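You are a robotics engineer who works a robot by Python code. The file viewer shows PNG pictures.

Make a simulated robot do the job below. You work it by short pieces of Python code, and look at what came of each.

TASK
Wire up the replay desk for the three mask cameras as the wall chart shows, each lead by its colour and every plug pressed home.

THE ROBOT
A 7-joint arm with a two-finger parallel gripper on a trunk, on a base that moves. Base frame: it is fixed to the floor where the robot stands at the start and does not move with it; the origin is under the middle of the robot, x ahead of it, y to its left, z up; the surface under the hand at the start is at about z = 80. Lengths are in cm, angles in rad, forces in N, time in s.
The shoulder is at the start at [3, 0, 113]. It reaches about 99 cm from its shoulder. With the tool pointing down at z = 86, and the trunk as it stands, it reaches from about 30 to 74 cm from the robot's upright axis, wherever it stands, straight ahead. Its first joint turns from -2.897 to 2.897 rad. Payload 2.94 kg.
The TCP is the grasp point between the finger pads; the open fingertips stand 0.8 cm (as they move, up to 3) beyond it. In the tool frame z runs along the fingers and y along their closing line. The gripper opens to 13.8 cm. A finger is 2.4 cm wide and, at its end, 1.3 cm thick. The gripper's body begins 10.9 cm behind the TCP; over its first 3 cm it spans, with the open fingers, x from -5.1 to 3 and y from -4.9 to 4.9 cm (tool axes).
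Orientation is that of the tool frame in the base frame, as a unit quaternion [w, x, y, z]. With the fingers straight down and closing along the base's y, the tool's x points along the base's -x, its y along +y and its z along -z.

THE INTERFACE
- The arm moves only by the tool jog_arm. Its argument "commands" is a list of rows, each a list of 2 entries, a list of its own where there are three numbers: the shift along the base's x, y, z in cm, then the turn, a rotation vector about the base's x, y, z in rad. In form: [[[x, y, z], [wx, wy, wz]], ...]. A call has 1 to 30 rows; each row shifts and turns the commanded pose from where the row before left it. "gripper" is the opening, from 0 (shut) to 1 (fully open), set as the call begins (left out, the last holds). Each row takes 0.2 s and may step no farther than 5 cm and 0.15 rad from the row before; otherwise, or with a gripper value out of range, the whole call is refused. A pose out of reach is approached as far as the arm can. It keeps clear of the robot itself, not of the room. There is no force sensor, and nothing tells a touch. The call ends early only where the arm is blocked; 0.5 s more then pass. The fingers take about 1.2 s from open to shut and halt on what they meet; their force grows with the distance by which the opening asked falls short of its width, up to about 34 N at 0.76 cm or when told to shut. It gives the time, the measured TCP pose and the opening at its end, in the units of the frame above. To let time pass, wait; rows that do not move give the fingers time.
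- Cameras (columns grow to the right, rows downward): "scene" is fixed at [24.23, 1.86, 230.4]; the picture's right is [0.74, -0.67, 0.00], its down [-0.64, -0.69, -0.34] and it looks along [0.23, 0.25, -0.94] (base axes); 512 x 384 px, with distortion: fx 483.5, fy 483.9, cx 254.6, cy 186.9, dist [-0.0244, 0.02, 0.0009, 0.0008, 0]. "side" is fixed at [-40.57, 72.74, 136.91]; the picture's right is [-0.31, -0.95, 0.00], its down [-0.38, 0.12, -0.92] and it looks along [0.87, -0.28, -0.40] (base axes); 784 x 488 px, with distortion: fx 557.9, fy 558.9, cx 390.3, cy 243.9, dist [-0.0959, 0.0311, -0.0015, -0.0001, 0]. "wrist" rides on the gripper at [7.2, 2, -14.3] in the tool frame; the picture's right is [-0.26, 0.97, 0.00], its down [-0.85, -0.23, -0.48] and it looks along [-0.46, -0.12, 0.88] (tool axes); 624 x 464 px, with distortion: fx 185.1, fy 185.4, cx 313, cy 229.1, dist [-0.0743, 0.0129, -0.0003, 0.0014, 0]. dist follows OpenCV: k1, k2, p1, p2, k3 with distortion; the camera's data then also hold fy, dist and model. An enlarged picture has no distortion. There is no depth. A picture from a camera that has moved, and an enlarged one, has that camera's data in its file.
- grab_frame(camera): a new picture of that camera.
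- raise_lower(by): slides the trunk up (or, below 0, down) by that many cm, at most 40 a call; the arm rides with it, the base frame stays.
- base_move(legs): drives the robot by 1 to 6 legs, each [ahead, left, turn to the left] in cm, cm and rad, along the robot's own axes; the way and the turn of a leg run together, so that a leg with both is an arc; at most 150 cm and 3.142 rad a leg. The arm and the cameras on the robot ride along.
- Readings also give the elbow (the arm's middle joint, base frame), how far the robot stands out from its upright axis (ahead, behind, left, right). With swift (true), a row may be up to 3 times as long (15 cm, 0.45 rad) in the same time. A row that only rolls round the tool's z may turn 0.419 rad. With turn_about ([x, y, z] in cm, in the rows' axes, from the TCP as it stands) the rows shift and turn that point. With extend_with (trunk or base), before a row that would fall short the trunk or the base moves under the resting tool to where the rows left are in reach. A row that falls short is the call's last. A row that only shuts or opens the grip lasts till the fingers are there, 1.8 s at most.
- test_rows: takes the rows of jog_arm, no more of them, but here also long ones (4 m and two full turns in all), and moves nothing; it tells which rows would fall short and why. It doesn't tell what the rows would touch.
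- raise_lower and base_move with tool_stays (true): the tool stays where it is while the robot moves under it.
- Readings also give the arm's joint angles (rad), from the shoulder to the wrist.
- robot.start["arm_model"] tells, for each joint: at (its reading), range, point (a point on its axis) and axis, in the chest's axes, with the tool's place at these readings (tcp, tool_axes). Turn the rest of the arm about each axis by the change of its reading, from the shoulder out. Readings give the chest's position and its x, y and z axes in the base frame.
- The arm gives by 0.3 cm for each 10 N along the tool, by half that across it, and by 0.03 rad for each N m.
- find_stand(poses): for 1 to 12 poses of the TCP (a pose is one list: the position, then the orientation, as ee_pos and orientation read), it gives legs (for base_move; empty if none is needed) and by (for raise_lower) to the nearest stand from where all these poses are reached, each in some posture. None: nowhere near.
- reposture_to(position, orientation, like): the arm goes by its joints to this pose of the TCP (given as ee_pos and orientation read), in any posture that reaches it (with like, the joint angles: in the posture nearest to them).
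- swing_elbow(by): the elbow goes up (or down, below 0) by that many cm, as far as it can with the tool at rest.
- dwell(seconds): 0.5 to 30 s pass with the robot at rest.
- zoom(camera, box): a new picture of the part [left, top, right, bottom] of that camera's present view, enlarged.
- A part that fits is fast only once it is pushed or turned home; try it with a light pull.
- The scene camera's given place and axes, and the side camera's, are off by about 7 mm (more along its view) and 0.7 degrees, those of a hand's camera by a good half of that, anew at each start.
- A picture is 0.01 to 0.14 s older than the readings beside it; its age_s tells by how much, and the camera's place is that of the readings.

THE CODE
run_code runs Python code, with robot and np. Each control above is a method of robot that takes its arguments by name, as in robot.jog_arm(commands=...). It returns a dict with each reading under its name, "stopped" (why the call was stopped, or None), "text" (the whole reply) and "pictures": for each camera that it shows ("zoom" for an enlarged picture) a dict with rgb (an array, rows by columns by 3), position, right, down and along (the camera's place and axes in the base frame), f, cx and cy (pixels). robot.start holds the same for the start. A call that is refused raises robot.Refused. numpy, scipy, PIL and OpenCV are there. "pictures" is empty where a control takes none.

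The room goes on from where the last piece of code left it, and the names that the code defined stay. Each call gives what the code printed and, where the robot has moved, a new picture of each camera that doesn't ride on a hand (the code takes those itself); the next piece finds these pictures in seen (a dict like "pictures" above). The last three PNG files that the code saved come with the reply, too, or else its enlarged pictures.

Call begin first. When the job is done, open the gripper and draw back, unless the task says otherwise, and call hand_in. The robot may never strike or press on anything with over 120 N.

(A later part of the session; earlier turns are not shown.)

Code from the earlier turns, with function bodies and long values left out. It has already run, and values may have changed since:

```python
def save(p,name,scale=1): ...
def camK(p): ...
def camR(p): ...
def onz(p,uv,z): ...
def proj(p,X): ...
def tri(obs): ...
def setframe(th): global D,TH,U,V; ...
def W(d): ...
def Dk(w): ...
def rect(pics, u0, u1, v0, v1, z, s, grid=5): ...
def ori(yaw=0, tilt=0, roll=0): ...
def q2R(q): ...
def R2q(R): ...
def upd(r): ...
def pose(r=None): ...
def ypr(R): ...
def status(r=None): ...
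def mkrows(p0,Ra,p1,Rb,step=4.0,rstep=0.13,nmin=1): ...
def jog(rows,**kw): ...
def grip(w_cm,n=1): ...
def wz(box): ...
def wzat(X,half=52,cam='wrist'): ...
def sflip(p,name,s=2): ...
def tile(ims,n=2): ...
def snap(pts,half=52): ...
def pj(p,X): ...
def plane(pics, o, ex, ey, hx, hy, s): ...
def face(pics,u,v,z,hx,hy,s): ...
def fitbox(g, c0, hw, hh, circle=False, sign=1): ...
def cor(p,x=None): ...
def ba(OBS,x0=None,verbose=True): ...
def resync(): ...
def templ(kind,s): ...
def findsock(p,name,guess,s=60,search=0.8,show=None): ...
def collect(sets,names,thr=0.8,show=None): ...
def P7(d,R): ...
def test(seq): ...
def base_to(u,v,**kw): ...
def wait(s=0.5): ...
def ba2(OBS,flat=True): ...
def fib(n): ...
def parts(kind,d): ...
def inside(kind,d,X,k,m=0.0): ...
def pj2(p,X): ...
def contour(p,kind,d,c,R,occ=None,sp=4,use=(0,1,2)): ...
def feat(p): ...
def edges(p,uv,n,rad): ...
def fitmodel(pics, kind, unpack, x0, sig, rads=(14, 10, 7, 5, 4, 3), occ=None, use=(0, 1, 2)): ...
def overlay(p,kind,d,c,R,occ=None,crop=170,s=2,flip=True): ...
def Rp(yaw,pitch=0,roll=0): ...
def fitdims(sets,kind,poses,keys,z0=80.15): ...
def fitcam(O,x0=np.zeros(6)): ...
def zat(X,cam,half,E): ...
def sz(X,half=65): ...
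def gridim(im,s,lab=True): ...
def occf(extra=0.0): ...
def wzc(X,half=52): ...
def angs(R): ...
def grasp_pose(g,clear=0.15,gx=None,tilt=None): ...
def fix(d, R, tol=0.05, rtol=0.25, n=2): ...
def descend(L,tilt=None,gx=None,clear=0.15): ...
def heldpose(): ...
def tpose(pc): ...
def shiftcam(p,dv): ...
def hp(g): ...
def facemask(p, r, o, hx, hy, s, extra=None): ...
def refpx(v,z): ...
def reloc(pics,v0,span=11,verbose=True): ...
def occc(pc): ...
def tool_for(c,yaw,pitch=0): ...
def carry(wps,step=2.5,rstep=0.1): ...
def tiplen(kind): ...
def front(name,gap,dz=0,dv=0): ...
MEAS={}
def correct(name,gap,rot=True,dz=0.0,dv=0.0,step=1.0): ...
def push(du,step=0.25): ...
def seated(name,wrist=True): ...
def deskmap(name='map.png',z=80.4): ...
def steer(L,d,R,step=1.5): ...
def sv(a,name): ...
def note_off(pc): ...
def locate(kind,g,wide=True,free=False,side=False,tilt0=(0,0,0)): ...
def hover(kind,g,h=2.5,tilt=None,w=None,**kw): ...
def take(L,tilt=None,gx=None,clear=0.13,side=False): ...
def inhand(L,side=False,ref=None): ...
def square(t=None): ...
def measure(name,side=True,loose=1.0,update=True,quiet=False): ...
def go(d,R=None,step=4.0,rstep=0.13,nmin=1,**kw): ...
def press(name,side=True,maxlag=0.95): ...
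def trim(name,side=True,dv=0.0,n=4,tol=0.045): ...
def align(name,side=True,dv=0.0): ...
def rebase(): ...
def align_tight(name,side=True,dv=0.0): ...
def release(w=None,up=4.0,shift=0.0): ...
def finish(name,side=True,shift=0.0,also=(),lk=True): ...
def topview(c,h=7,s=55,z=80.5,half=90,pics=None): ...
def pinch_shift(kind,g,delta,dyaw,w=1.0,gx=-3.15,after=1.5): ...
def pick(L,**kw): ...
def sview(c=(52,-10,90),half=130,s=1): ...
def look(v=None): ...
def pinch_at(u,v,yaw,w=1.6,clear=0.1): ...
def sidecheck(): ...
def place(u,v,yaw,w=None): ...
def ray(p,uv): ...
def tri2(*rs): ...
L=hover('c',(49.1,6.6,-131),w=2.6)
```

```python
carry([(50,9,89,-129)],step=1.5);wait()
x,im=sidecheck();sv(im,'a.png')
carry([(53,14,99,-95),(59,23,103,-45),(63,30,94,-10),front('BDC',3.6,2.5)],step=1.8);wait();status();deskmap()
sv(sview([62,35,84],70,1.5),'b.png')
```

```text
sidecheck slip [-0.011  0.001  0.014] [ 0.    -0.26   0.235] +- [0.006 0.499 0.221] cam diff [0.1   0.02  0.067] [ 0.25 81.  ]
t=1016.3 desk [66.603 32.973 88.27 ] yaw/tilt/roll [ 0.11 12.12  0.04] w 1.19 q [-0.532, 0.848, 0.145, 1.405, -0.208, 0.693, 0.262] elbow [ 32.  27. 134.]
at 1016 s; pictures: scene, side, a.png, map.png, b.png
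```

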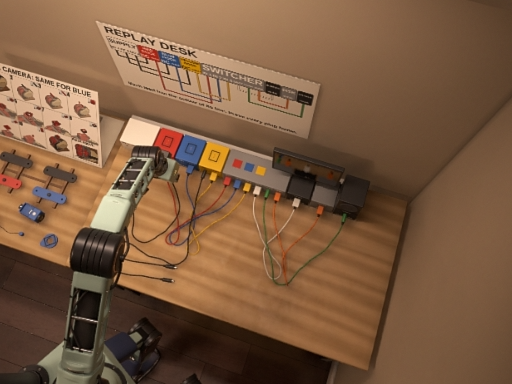

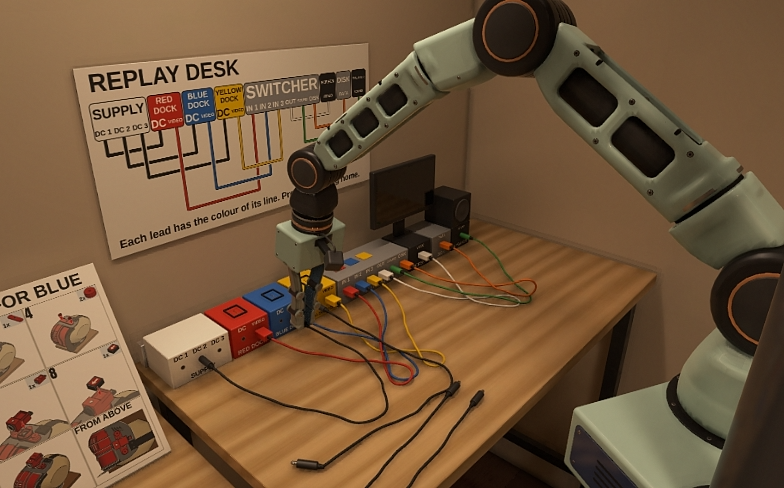

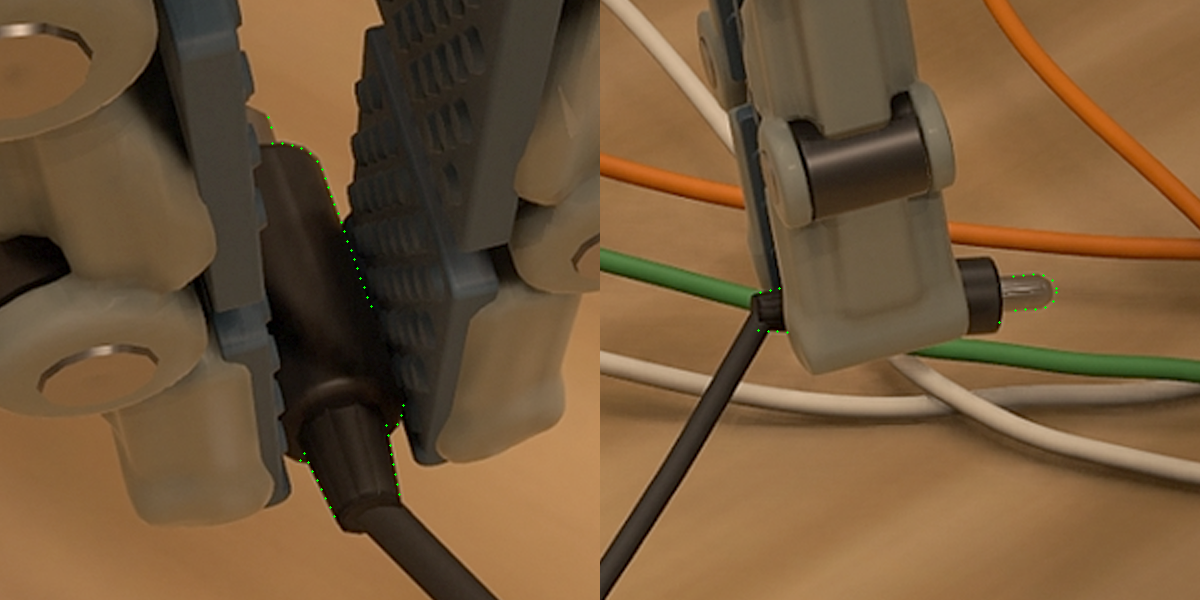

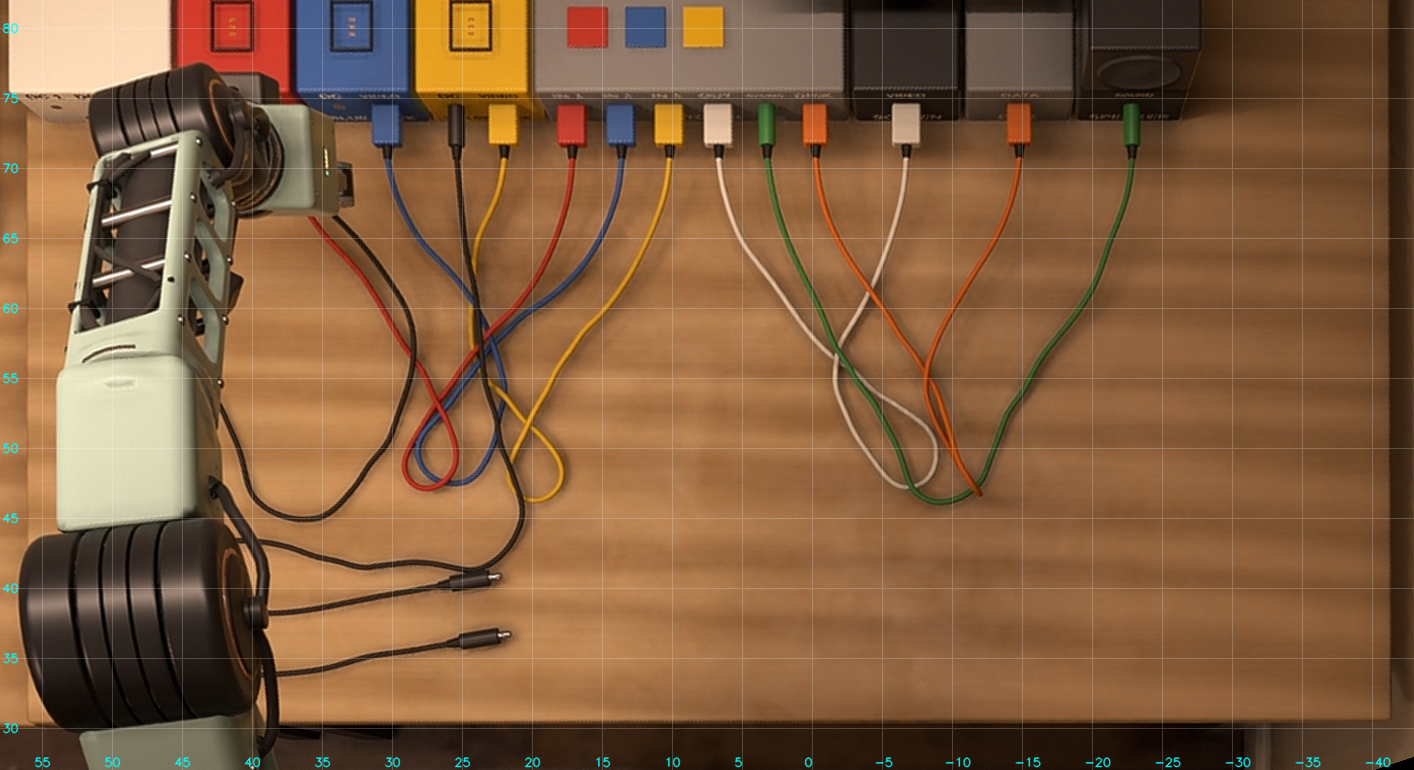

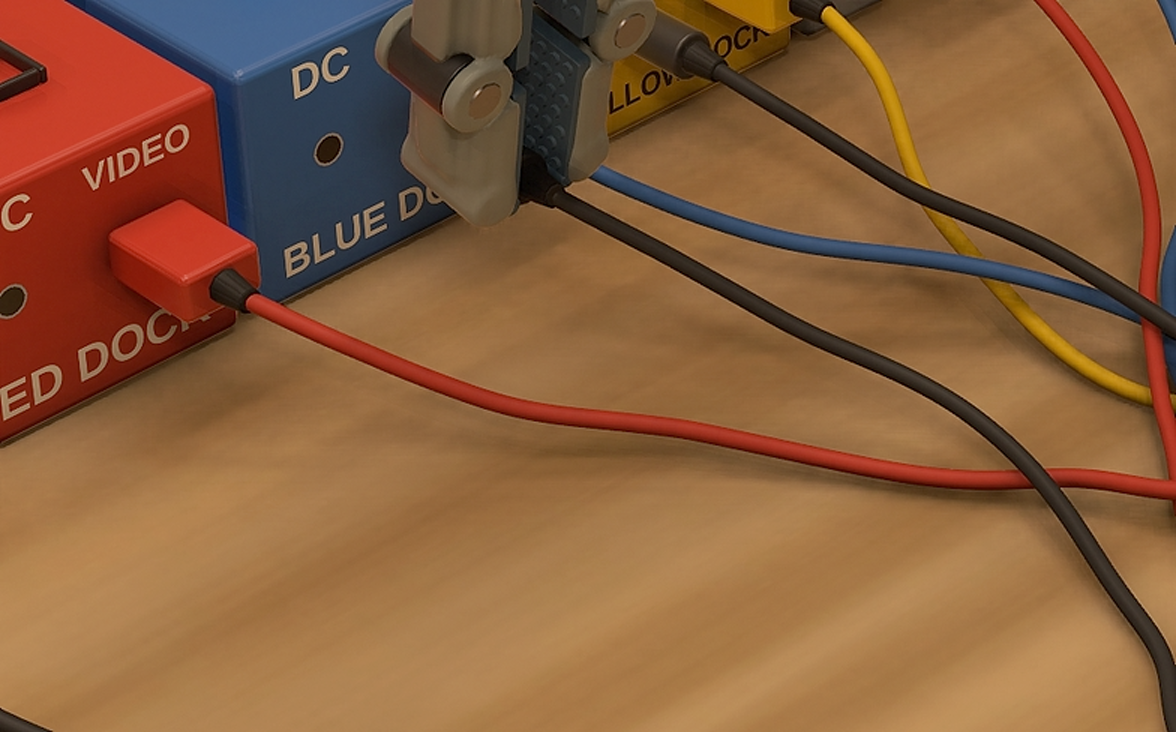

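```python
carry([front('BDC',2.6,1.0),front('BDC',2.4)],step=1.2);wait()
align_tight('BDC');sv(MEAS['im'],'a.png')
```

```text
BDC tip [-2.183  0.085 -0.17 ] ypr [-0.2  0.2  0. ] slip [-0. -0. -0.] [-0.  -0.2 -0.3] n 40 [ 0.25 58.  ] off [ 0.22  0.1  -0.18]
BDC tip [-1.93   0.057  0.037] ypr [-0.1  0.2  0.1] slip [-0.    0.01 -0.01] [-0.  -0.2 -0.2] n 41 [ 0.2 61. ] off [ 0.19  0.14 -0.14]
BDC tip [-1.927  0.055 -0.076] ypr [-0.1  0.2  0.1] slip [ 0.  0. -0.] [-0.  -0.2 -0.2] n 41 [ 0.25 62.  ] off [ 0.14  0.18 -0.22]
BDC tip [-1.8   -0.004  0.016] ypr [-0.   0.1  0. ] slip [-0.  0. -0.] [ 0.  -0.1 -0.2] n 41 [ 0.21 64.  ] off [ 0.22  0.15 -0.17]
BDC tip [-0.857 -0.046  0.03 ] ypr [-0.   0.2  0. ] slip [0. 0. 0.] [-0.  -0.1 -0.2] n 37 [ 0.25 64.  ] off [ 0.26  0.11 -0.16]
BDC tip [-0.274  0.022 -0.   ] ypr [0.1 0.1 0. ] slip [-0.  0. -0.] [ 0.  -0.1 -0.1] n 35 [ 0.26 81.  ] off [ 0.29  0.14 -0.17]
at 1024 s; pictures: scene, side, a.png
```

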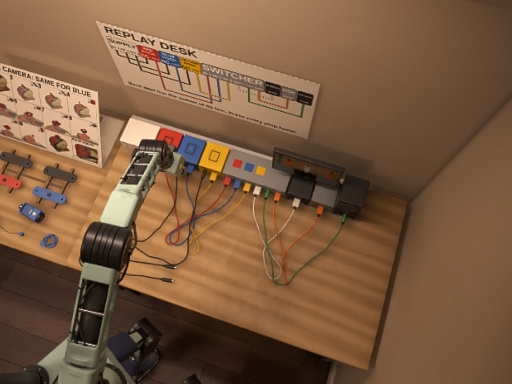

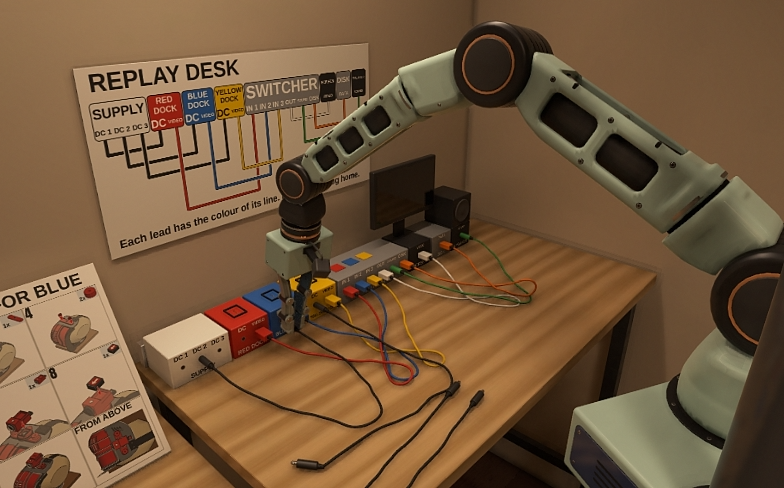

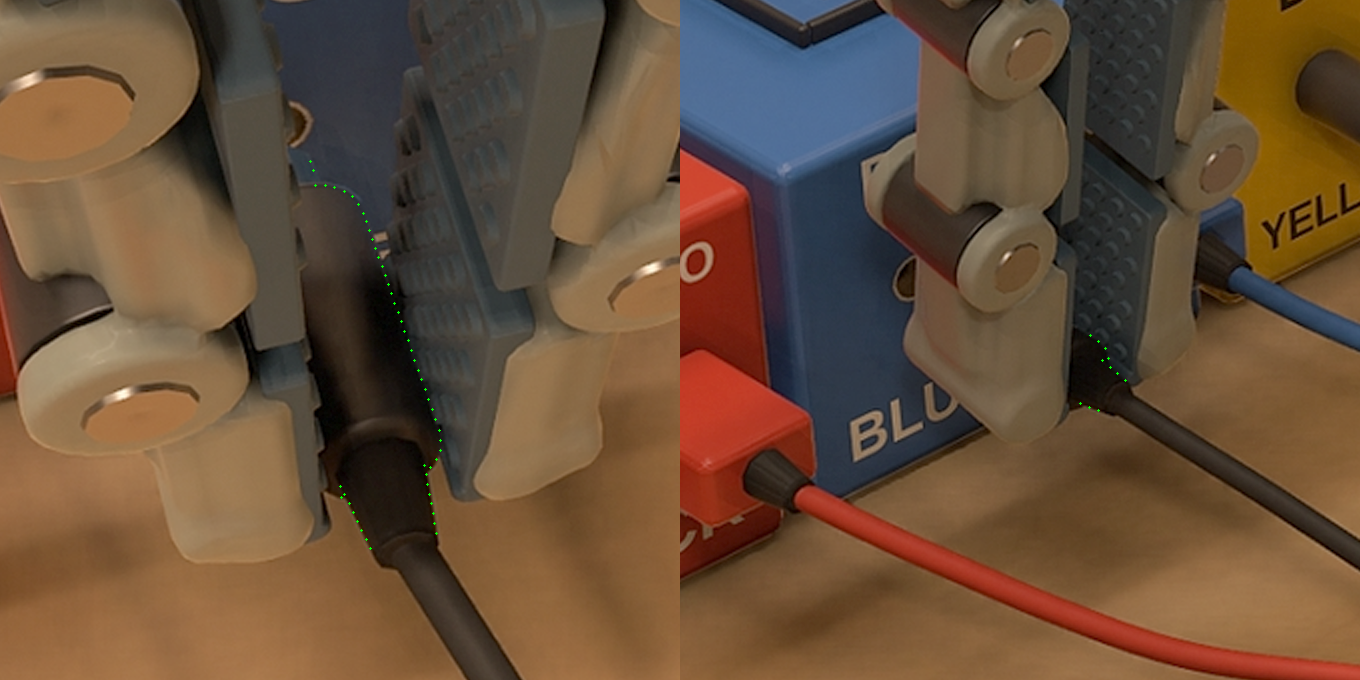

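```python
finish('BDC',shift=0.03,also=('BV',))
```

```text
BDC tip [0.204 0.037 0.012] ypr [0.1 0.  0. ] slip [0. 0. 0.] [-0.  -0.1  0. ] n 35 [ 0.32 81.  ] off [ 0.19  0.15 -0.16]
BDC tip [0.369 0.04  0.014] ypr [ 0.1 -0.3 -0.1] slip [-0.  0.  0.] [-0.  -0.1  0.1] n 36 [ 0.31 79.  ] off [ 0.02  0.16 -0.14]
BDC tip [0.543 0.042 0.011] ypr [ 0.1 -0.3 -0.1] slip [-0. -0.  0.] [ 0.  -0.   0.1] n 36 [ 0.34 79.  ] off [-0.15  0.16 -0.14]
BDC tip [0.882 0.038 0.014] ypr [ 0.  -0.4 -0.1] slip [ 0.  0. -0.] [ 0.  -0.2  0.1] n 35 [ 0.4 80. ] off [-0.15  0.16 -0.13]
BDC tip [1.047 0.019 0.003] ypr [-0.1 -0.6 -0. ] slip [-0.   -0.   -0.01] [-0.  -0.1 -0.1] n 36 [ 0.25 51.  ] off [-0.33  0.15 -0.12]
BDC tip [1.05  0.014 0.005] ypr [-0.1  0.2  0. ] slip [ 0. -0. -0.] [-0.  -0.1 -0.2] n 35 [ 0.23 50.  ] off [ 0.37  0.14 -0.17]
depth 1.047, under light pull 1.050 (lag -0.08) True
opened 1.54 1.400000000000091
BDC body offset from home (u,v,z) [0.095 0.023 0.   ] ypr [ 0.2  0.6 -0. ] [  0.28 110.  ]
BV body offset from home (u,v,z) [ 0.021  0.01  -0.014] ypr [0.5 0.3 0.2] [  0.34 141.  ]
at 1040 s; pictures: scene, side, a.png, map.png
```

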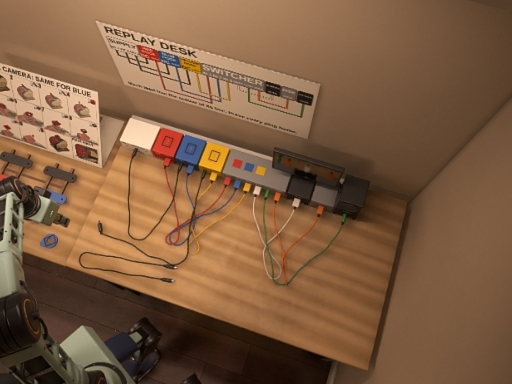

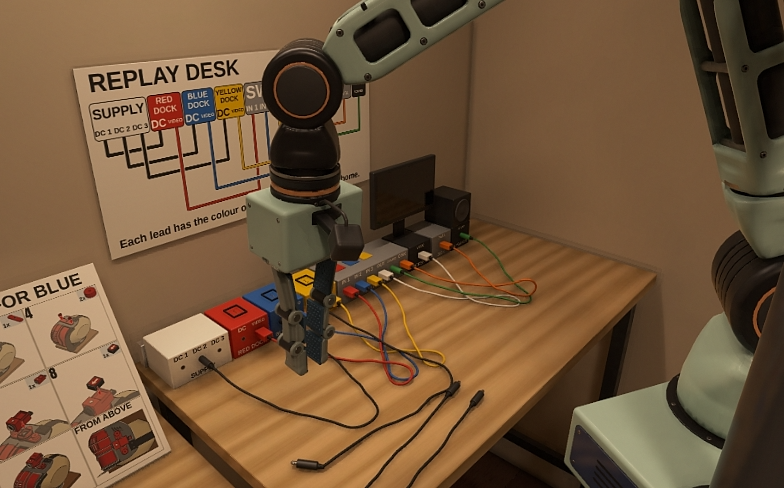

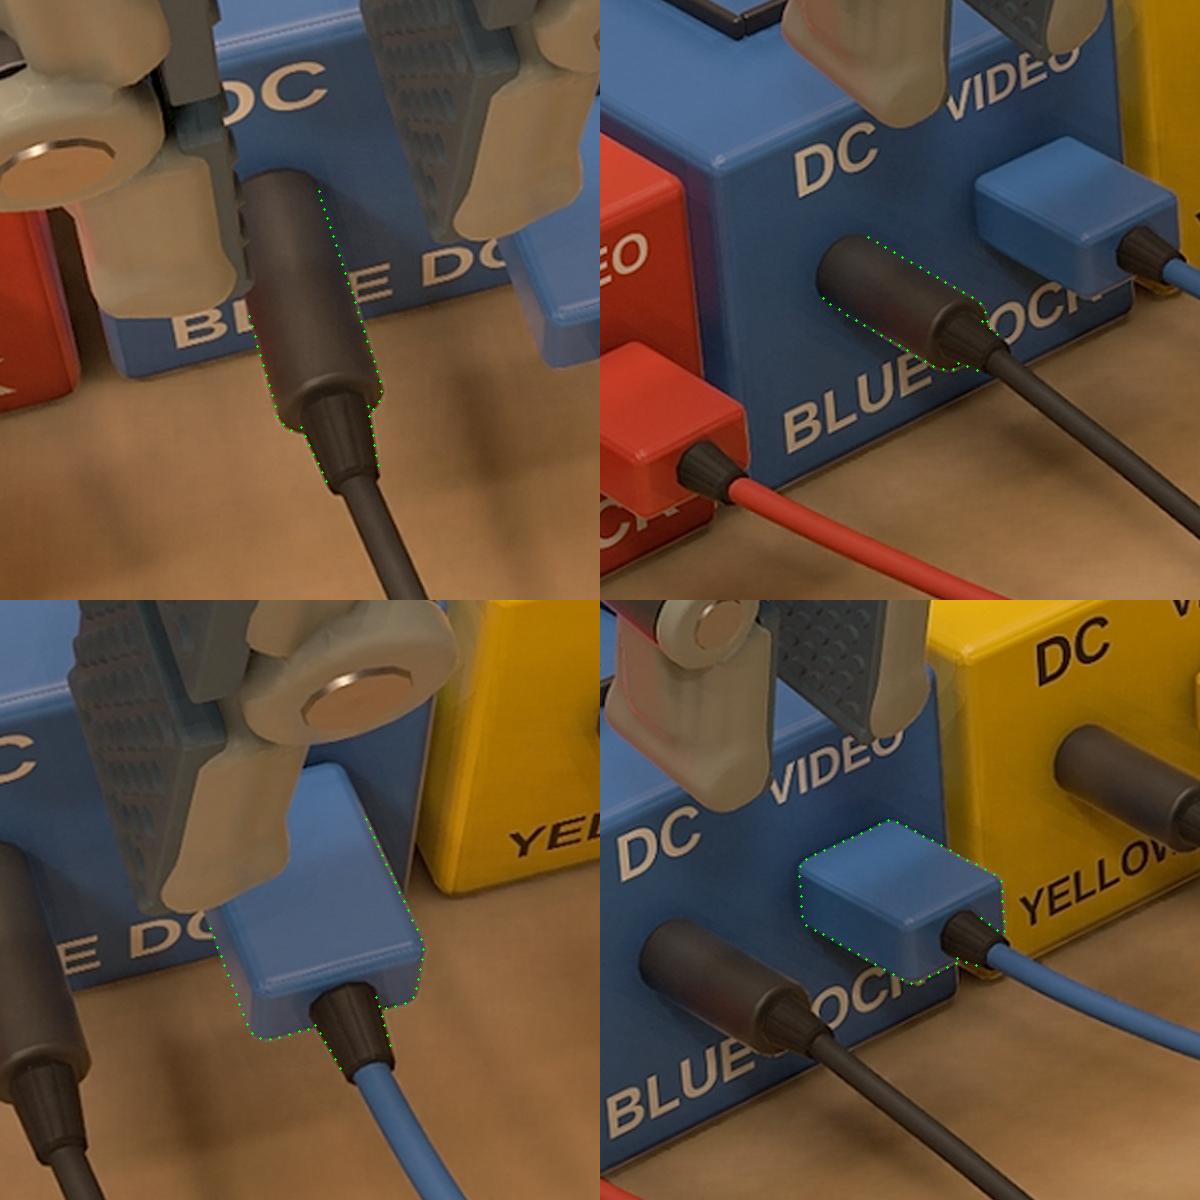

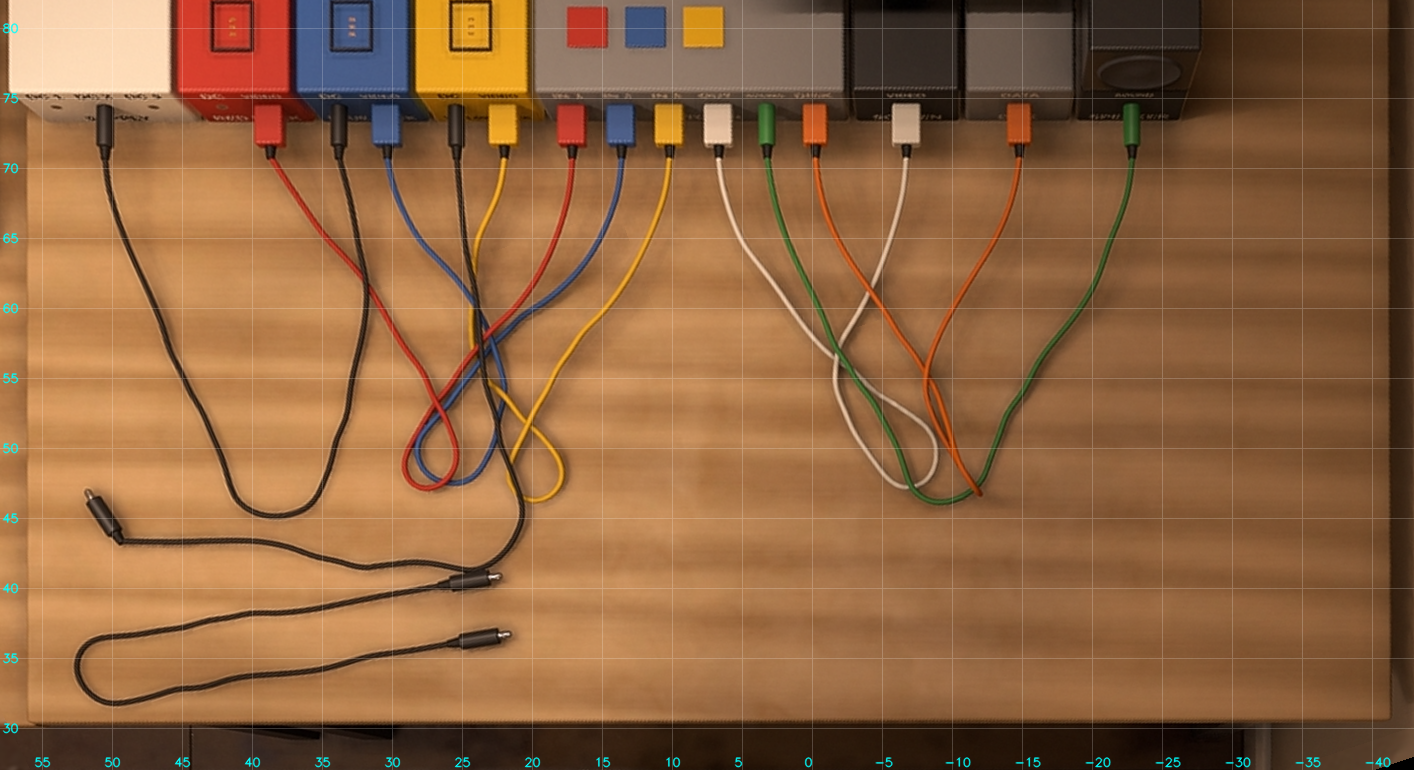

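```python
L=hover('c',(45.1,50.7,33),w=2.4)
pick(L,clear=0.1)
carry([(48,49,90,45)],step=1.5);wait()
x,im=sidecheck();sv(im,'a.png')
carry([(54,45,100,35),(61,45,96,10),front('DC3',3.6,2.8)],step=1.8);wait();status();deskmap()
```

```text
plug u 45.22 v 50.56 yaw 33.7 dz -0.00 pitch -0.0 roll 0.0 score 0.89 off [ 0.253  0.307 -0.253]
plug u 45.17 v 50.56 yaw 33.8 dz -0.00 pitch 0.0 roll -0.0 score 0.90 off [ 0.224  0.223 -0.298]
plug u 45.14 v 50.55 yaw 33.9 dz -0.01 pitch -0.0 roll -0.0 score 0.87 off [ 0.245  0.248 -0.198]
in hand [-0.394  0.027  2.805] world [45.123 50.515 80.595] ypr [33.764 -0.033 -0.   ] tool [33.669 11.868 -0.143] [ 0.34 68.  ] w 1.19
in hand [-0.39   0.02   2.804] world [45.05  50.372 82.988] ypr [33.781 -0.007  0.098] tool [33.698 11.894 -0.045] [ 0.15 43.  ] w 1.19
pitch in jaws 11.9, tool tilt 11.9
sidecheck slip [ 0.004 -0.002 -0.002] [0.    0.118 0.008] +- [0.006 0.457 0.262] cam diff [-0.018  0.019 -0.035] [ 0.28 94.  ]
t=1055.2 desk [66.488 45.849 88.66 ] yaw/tilt/roll [ 0.34 12.    0.05] w 1.19 q [-0.703, 0.925, 0.227, 1.246, -0.34, 0.81, 0.532] elbow [ 32.  33. 132.]
at 1055 s; pictures: scene, side, b.png, a.png, map.png
```

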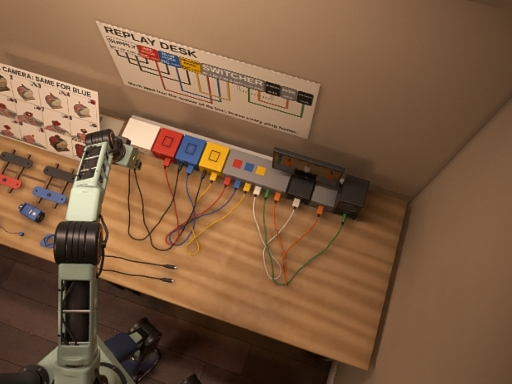

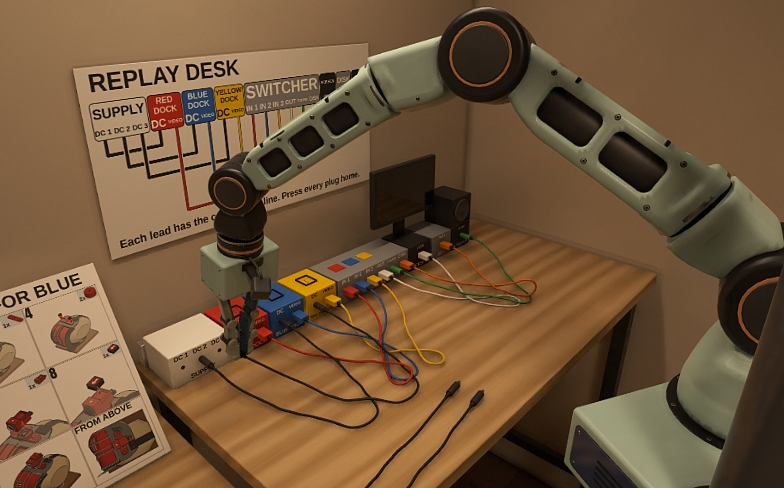

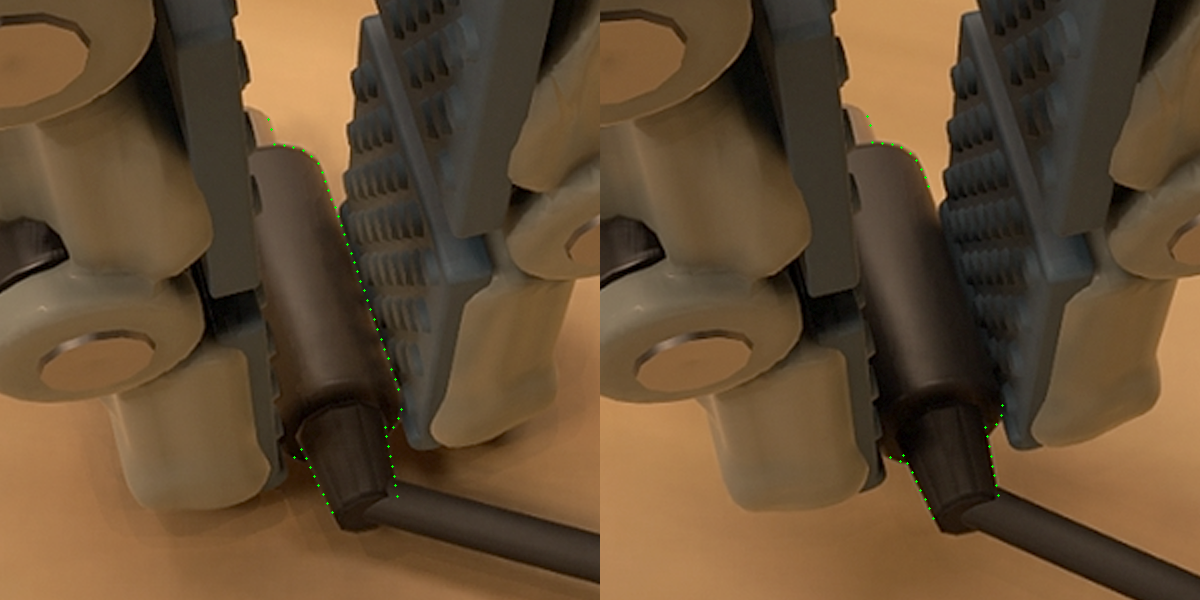

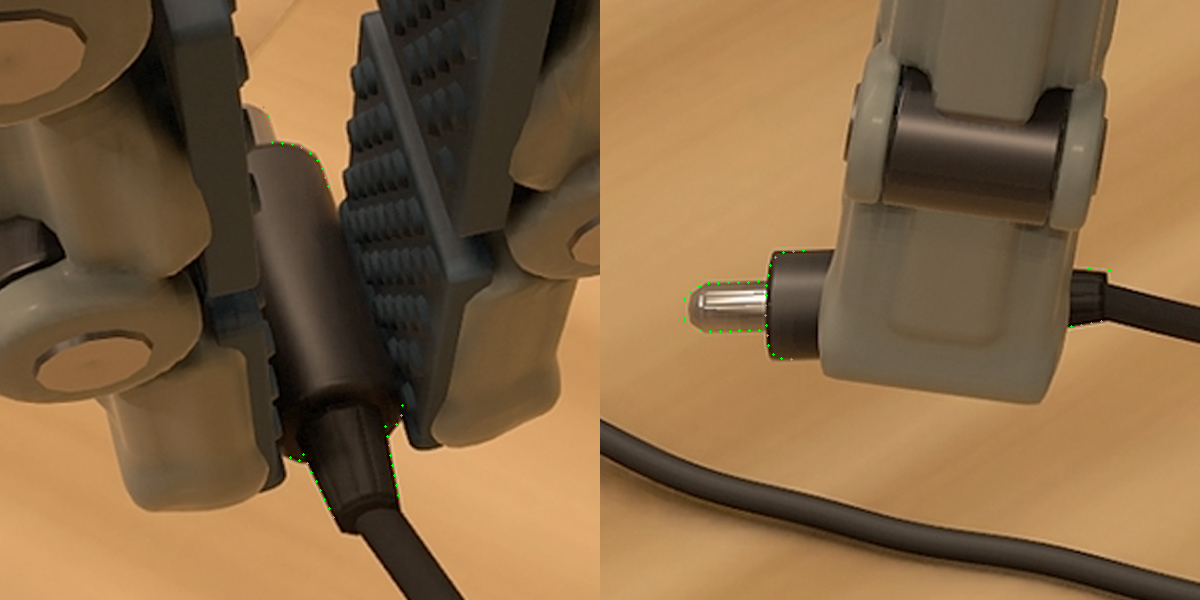

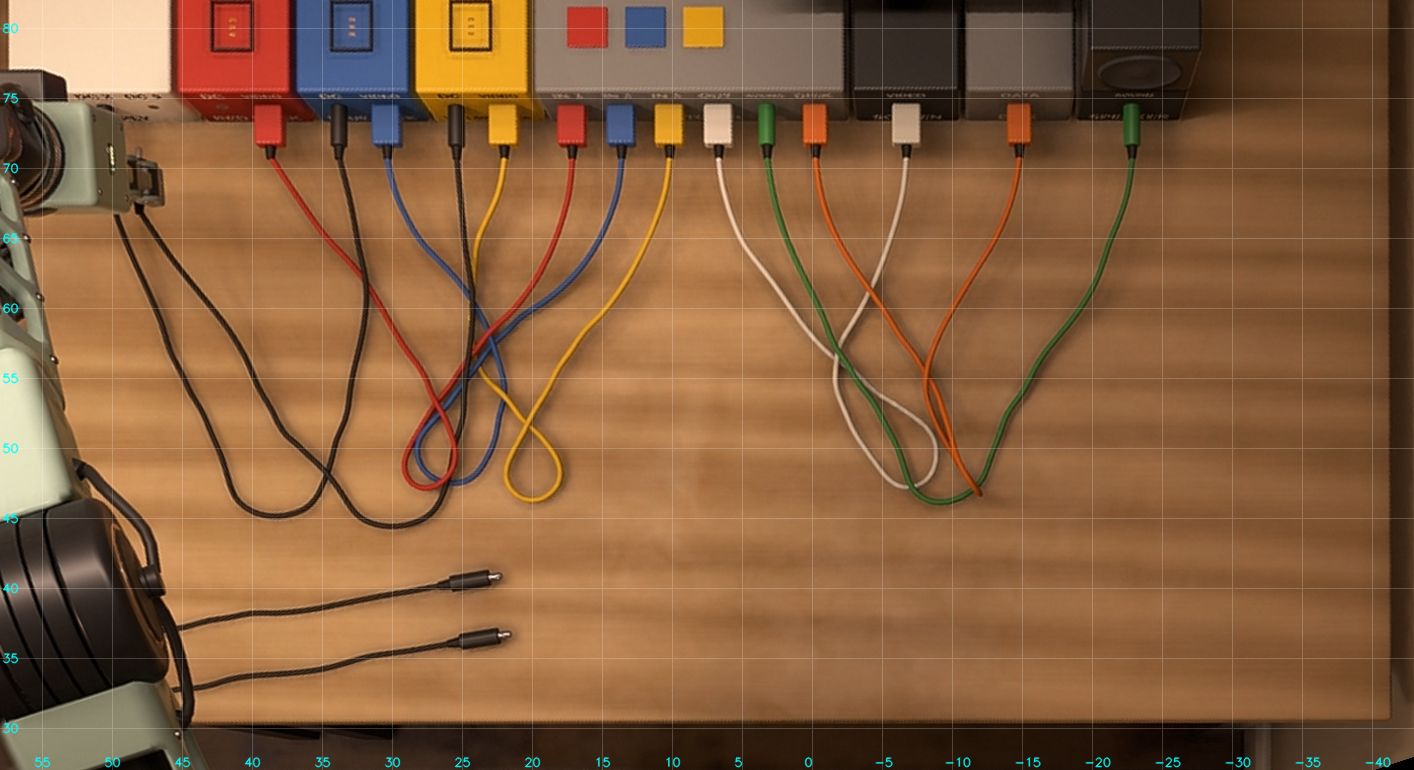

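```python
carry([front('DC3',2.0,1.0),front('DC3',1.6)],step=1.2);wait()
align('DC3');sv(MEAS['im'],'a.png')
```

```text
DC3 tip [-1.586  0.058 -0.145] ypr [ 0.2  0.1 -0. ] slip [ 0.01  0.01 -0.02] [ 0.  -0.1  0.3] n 31 [ 0.45 89.  ] off [ 0.    0.04 -0.13]
DC3 tip [-0.664 -0.071  0.013] ypr [ 0.2  0.  -0. ] slip [ 0.    0.   -0.01] [ 0.  -0.   0.3] n 31 [ 0.28 87.  ] off [ 0.03 -0.03 -0.1 ]
DC3 tip [-0.31  -0.02  -0.021] ypr [ 0.3  0.  -0. ] slip [ 0.01  0.   -0.01] [ 0.  -0.   0.3] n 32 [ 0.29 81.  ] off [ 0.01 -0.03 -0.12]
at 1059 s; pictures: scene, side, a.png
```

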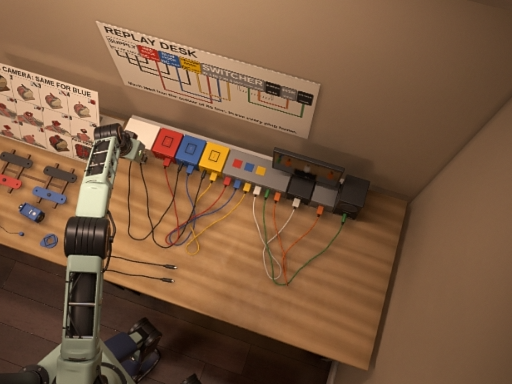

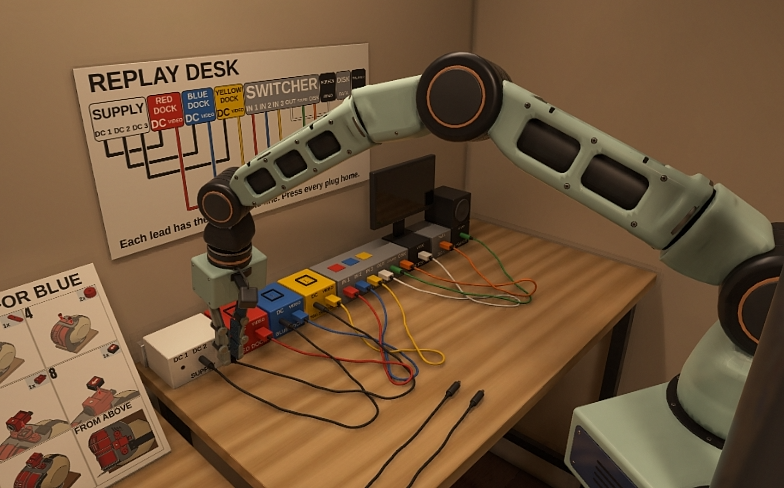

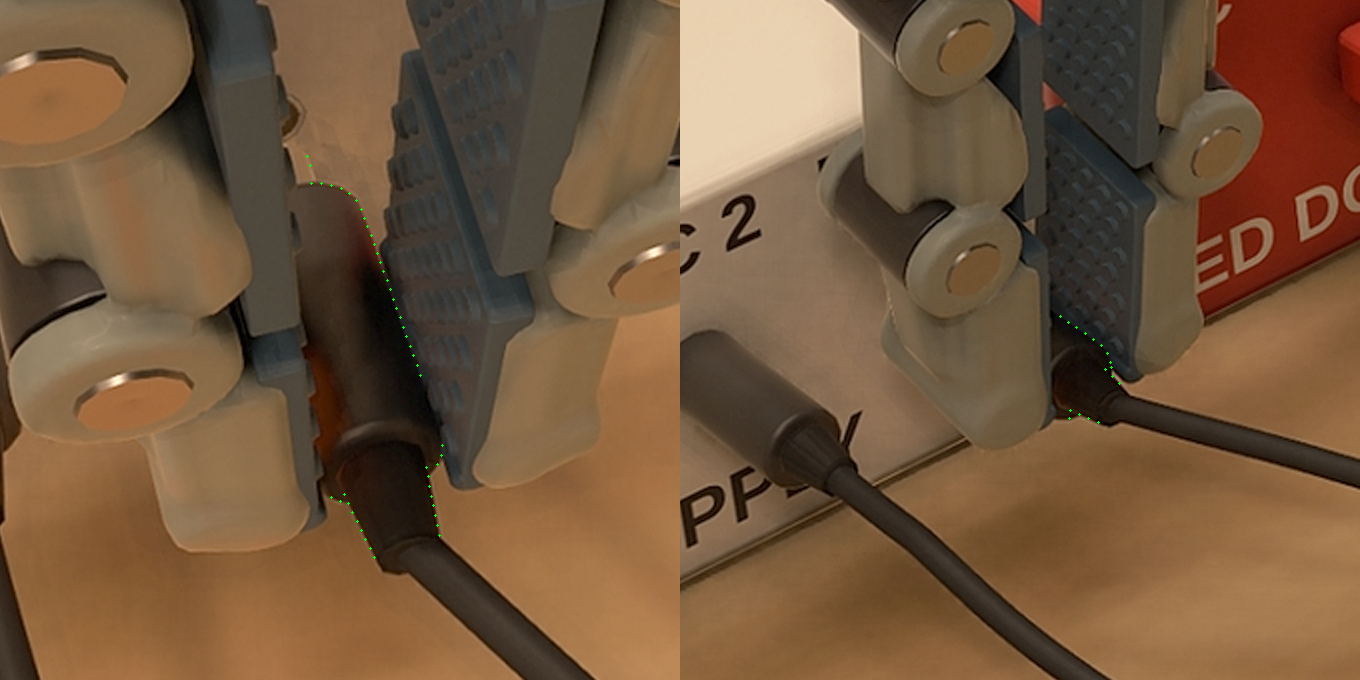

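```python
finish('DC3',also=('DC2',))
```

```text
DC3 tip [ 0.215 -0.007  0.012] ypr [ 0.5 -0.2  0.1] slip [ 0.    0.01 -0.01] [0.  0.  0.4] n 38 [ 0.36 83.  ] off [-0.07 -0.03 -0.06]
DC3 tip [ 0.38  -0.002  0.002] ypr [ 0.4 -0.5 -0. ] slip [ 0.  0. -0.] [0.  0.1 0.5] n 38 [ 0.29 79.  ] off [-0.24 -0.02 -0.05]
DC3 tip [ 0.564 -0.004 -0.008] ypr [ 0.3 -0.8 -0.2] slip [ 0.  0. -0.] [0.  0.1 0.5] n 37 [ 0.27 79.  ] off [-0.4  -0.   -0.04]
DC3 tip [ 0.918 -0.03  -0.008] ypr [ 0.  -0.9 -0.1] slip [-0.   -0.01 -0.01] [0.  0.1 0.1] n 37 [ 0.22 59.  ] off [-0.39 -0.01 -0.04]
DC3 tip [ 1.047 -0.036 -0.012] ypr [-0.1 -0.8 -0.1] slip [ 0.01  0.   -0.01] [ 0.  -0.   0.1] n 38 [ 0.21 52.  ] off [-0.46 -0.01 -0.04]
DC3 tip [ 1.052 -0.037 -0.003] ypr [ 0.  -0.1  0. ] slip [ 0.  0. -0.] [-0.   0.   0.1] n 40 [ 0.16 51.  ] off [ 0.1  -0.02 -0.07]
depth 1.047, under light pull 1.052 (lag -0.09) True
opened 1.56 0.599999999999909
DC3 body offset from home (u,v,z) [ 0.08  -0.014  0.024] ypr [ 0.6 -0.2 -0. ] [  0.2 117. ]
DC2 body offset from home (u,v,z) [ 0.097  0.003 -0.005] ypr [0.1 0.3 0. ] [  0.35 124.  ]
at 1074 s; pictures: scene, side, a.png, map.png
```

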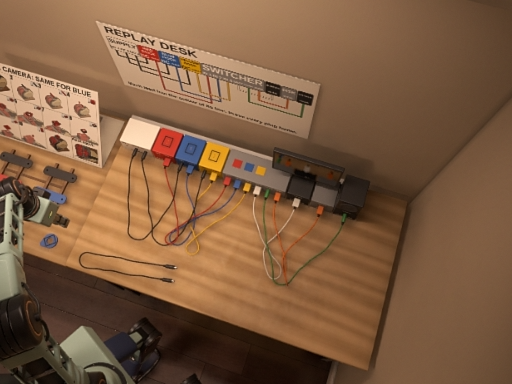

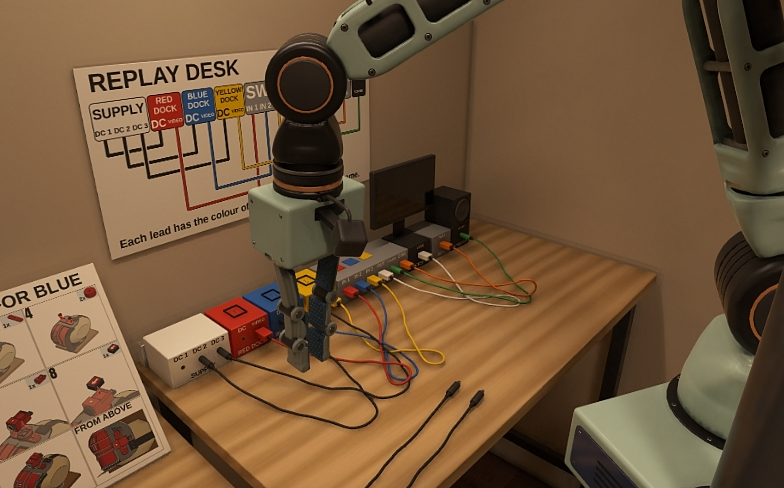

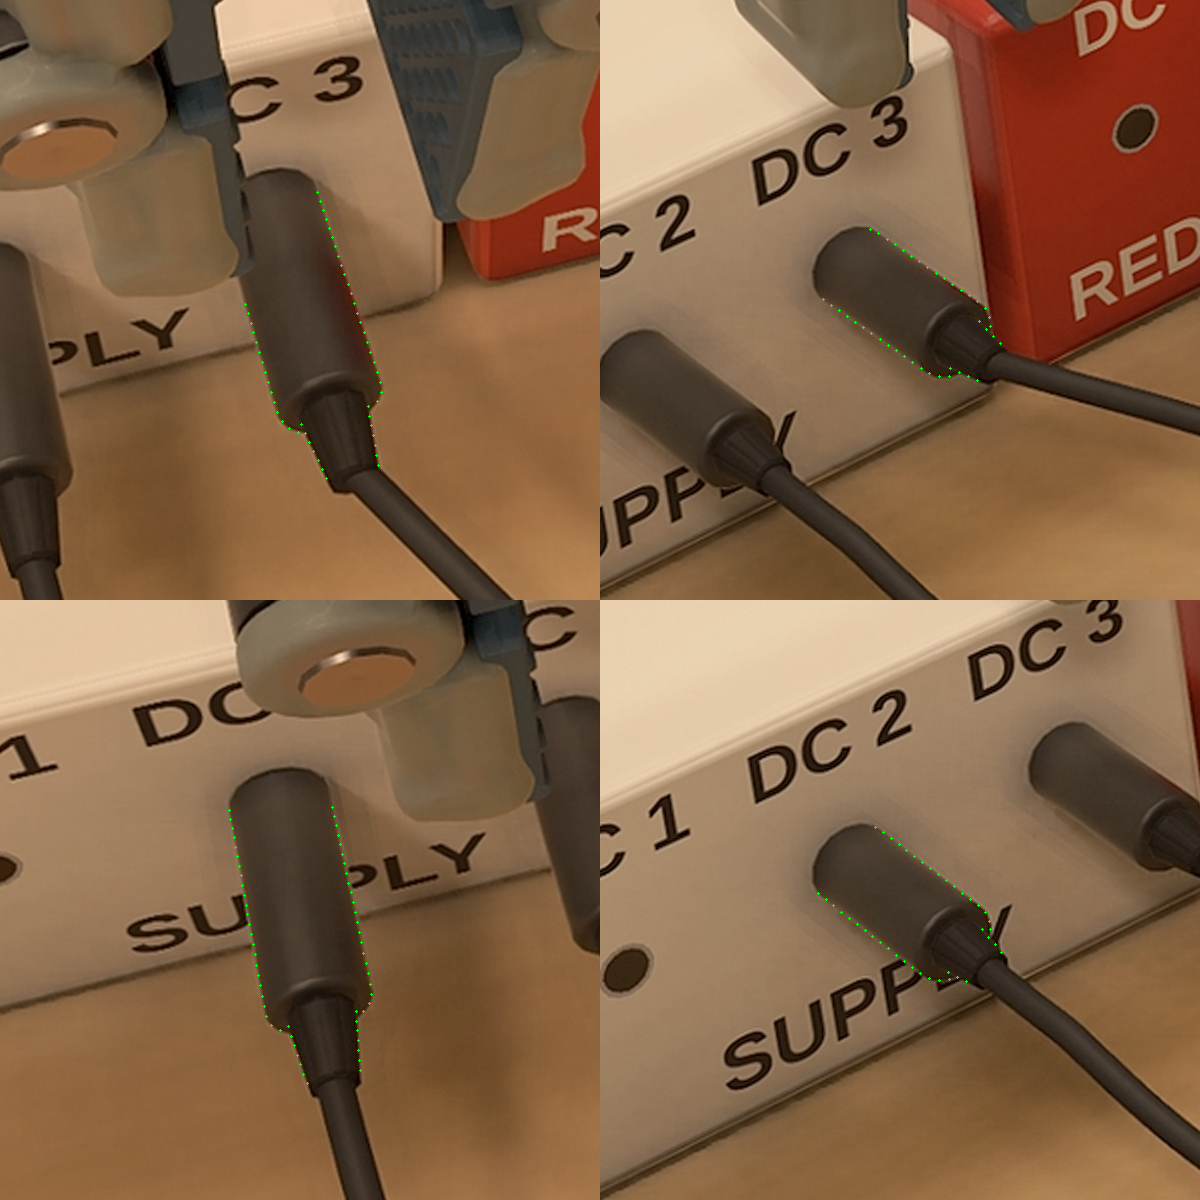

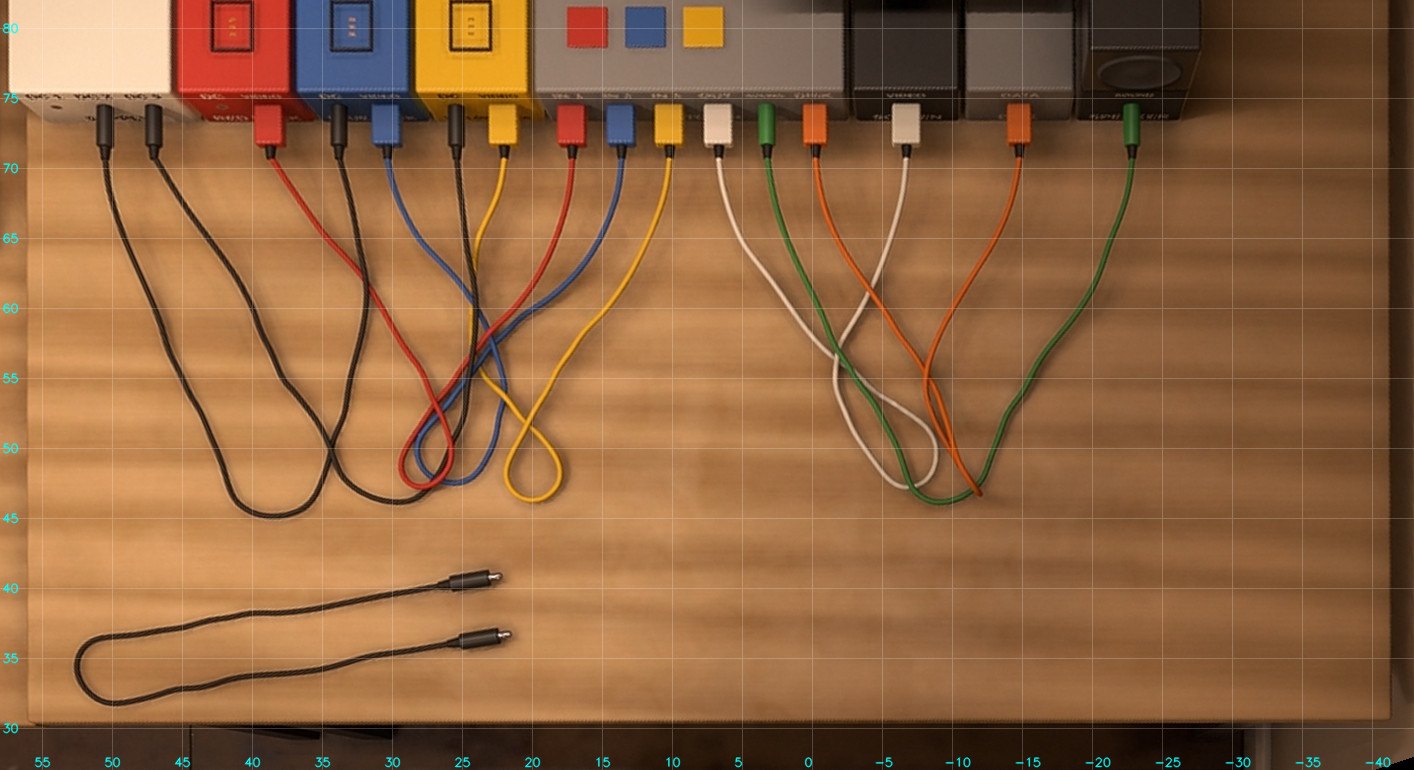

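```python
go([42,30,98],ori(-50,8));go([37,25,94],ori(-81,12));status()
L=hover('c',(36.4,23.6,-81),w=2.5)
pick(L,clear=0.1)
carry([(38,26,89,-81),(40,31,98,-70)],step=1.2);wait();status();deskmap();sv(sview([40,35,88],130,1.3),'a.png')
```

```text
t=1077.6 desk [36.938 24.838 94.11 ] yaw/tilt/roll [-80.86  11.81   0.11] w 1.56 q [-0.716, 0.204, -0.079, 2.32, -0.325, 0.639, 1.815] elbow [ 13.  28. 147.]
plug u 36.54 v 23.76 yaw -80.9 dz -0.00 pitch -0.1 roll -0.0 score 0.89 off [-0.086  0.031  0.101]
plug u 36.56 v 23.78 yaw -80.9 dz -0.00 pitch 0.0 roll -0.0 score 0.86 off [-0.254 -0.013  0.004]
plug u 36.54 v 23.77 yaw -80.9 dz -0.01 pitch 0.1 roll -0.0 score 0.84 off [-0.179 -0.082  0.018]
in hand [-0.396  0.022  2.792] world [36.559 23.814 80.594] ypr [-81.772   0.009   0.   ] tool [-80.97   11.862   0.018] [ 0.45 70.  ] w 1.23
in hand [-0.396  0.014  2.794] world [36.468 23.684 83.191] ypr [-81.946   0.013   0.06 ] tool [-80.958  11.872   0.078] [ 0.35 68.  ] w 1.23
pitch in jaws 11.9, tool tilt 11.9
t=1089.4 desk [ 39.863  31.851 100.61 ] yaw/tilt/roll [-70.1   11.91  -0.08] w 1.23 q [-0.808, 0.143, 0.007, 2.152, -0.276, 0.86, 1.719] elbow [ 11.  28. 148.]
at 1089 s; pictures: scene, side, b.png, map.png, a.png
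```

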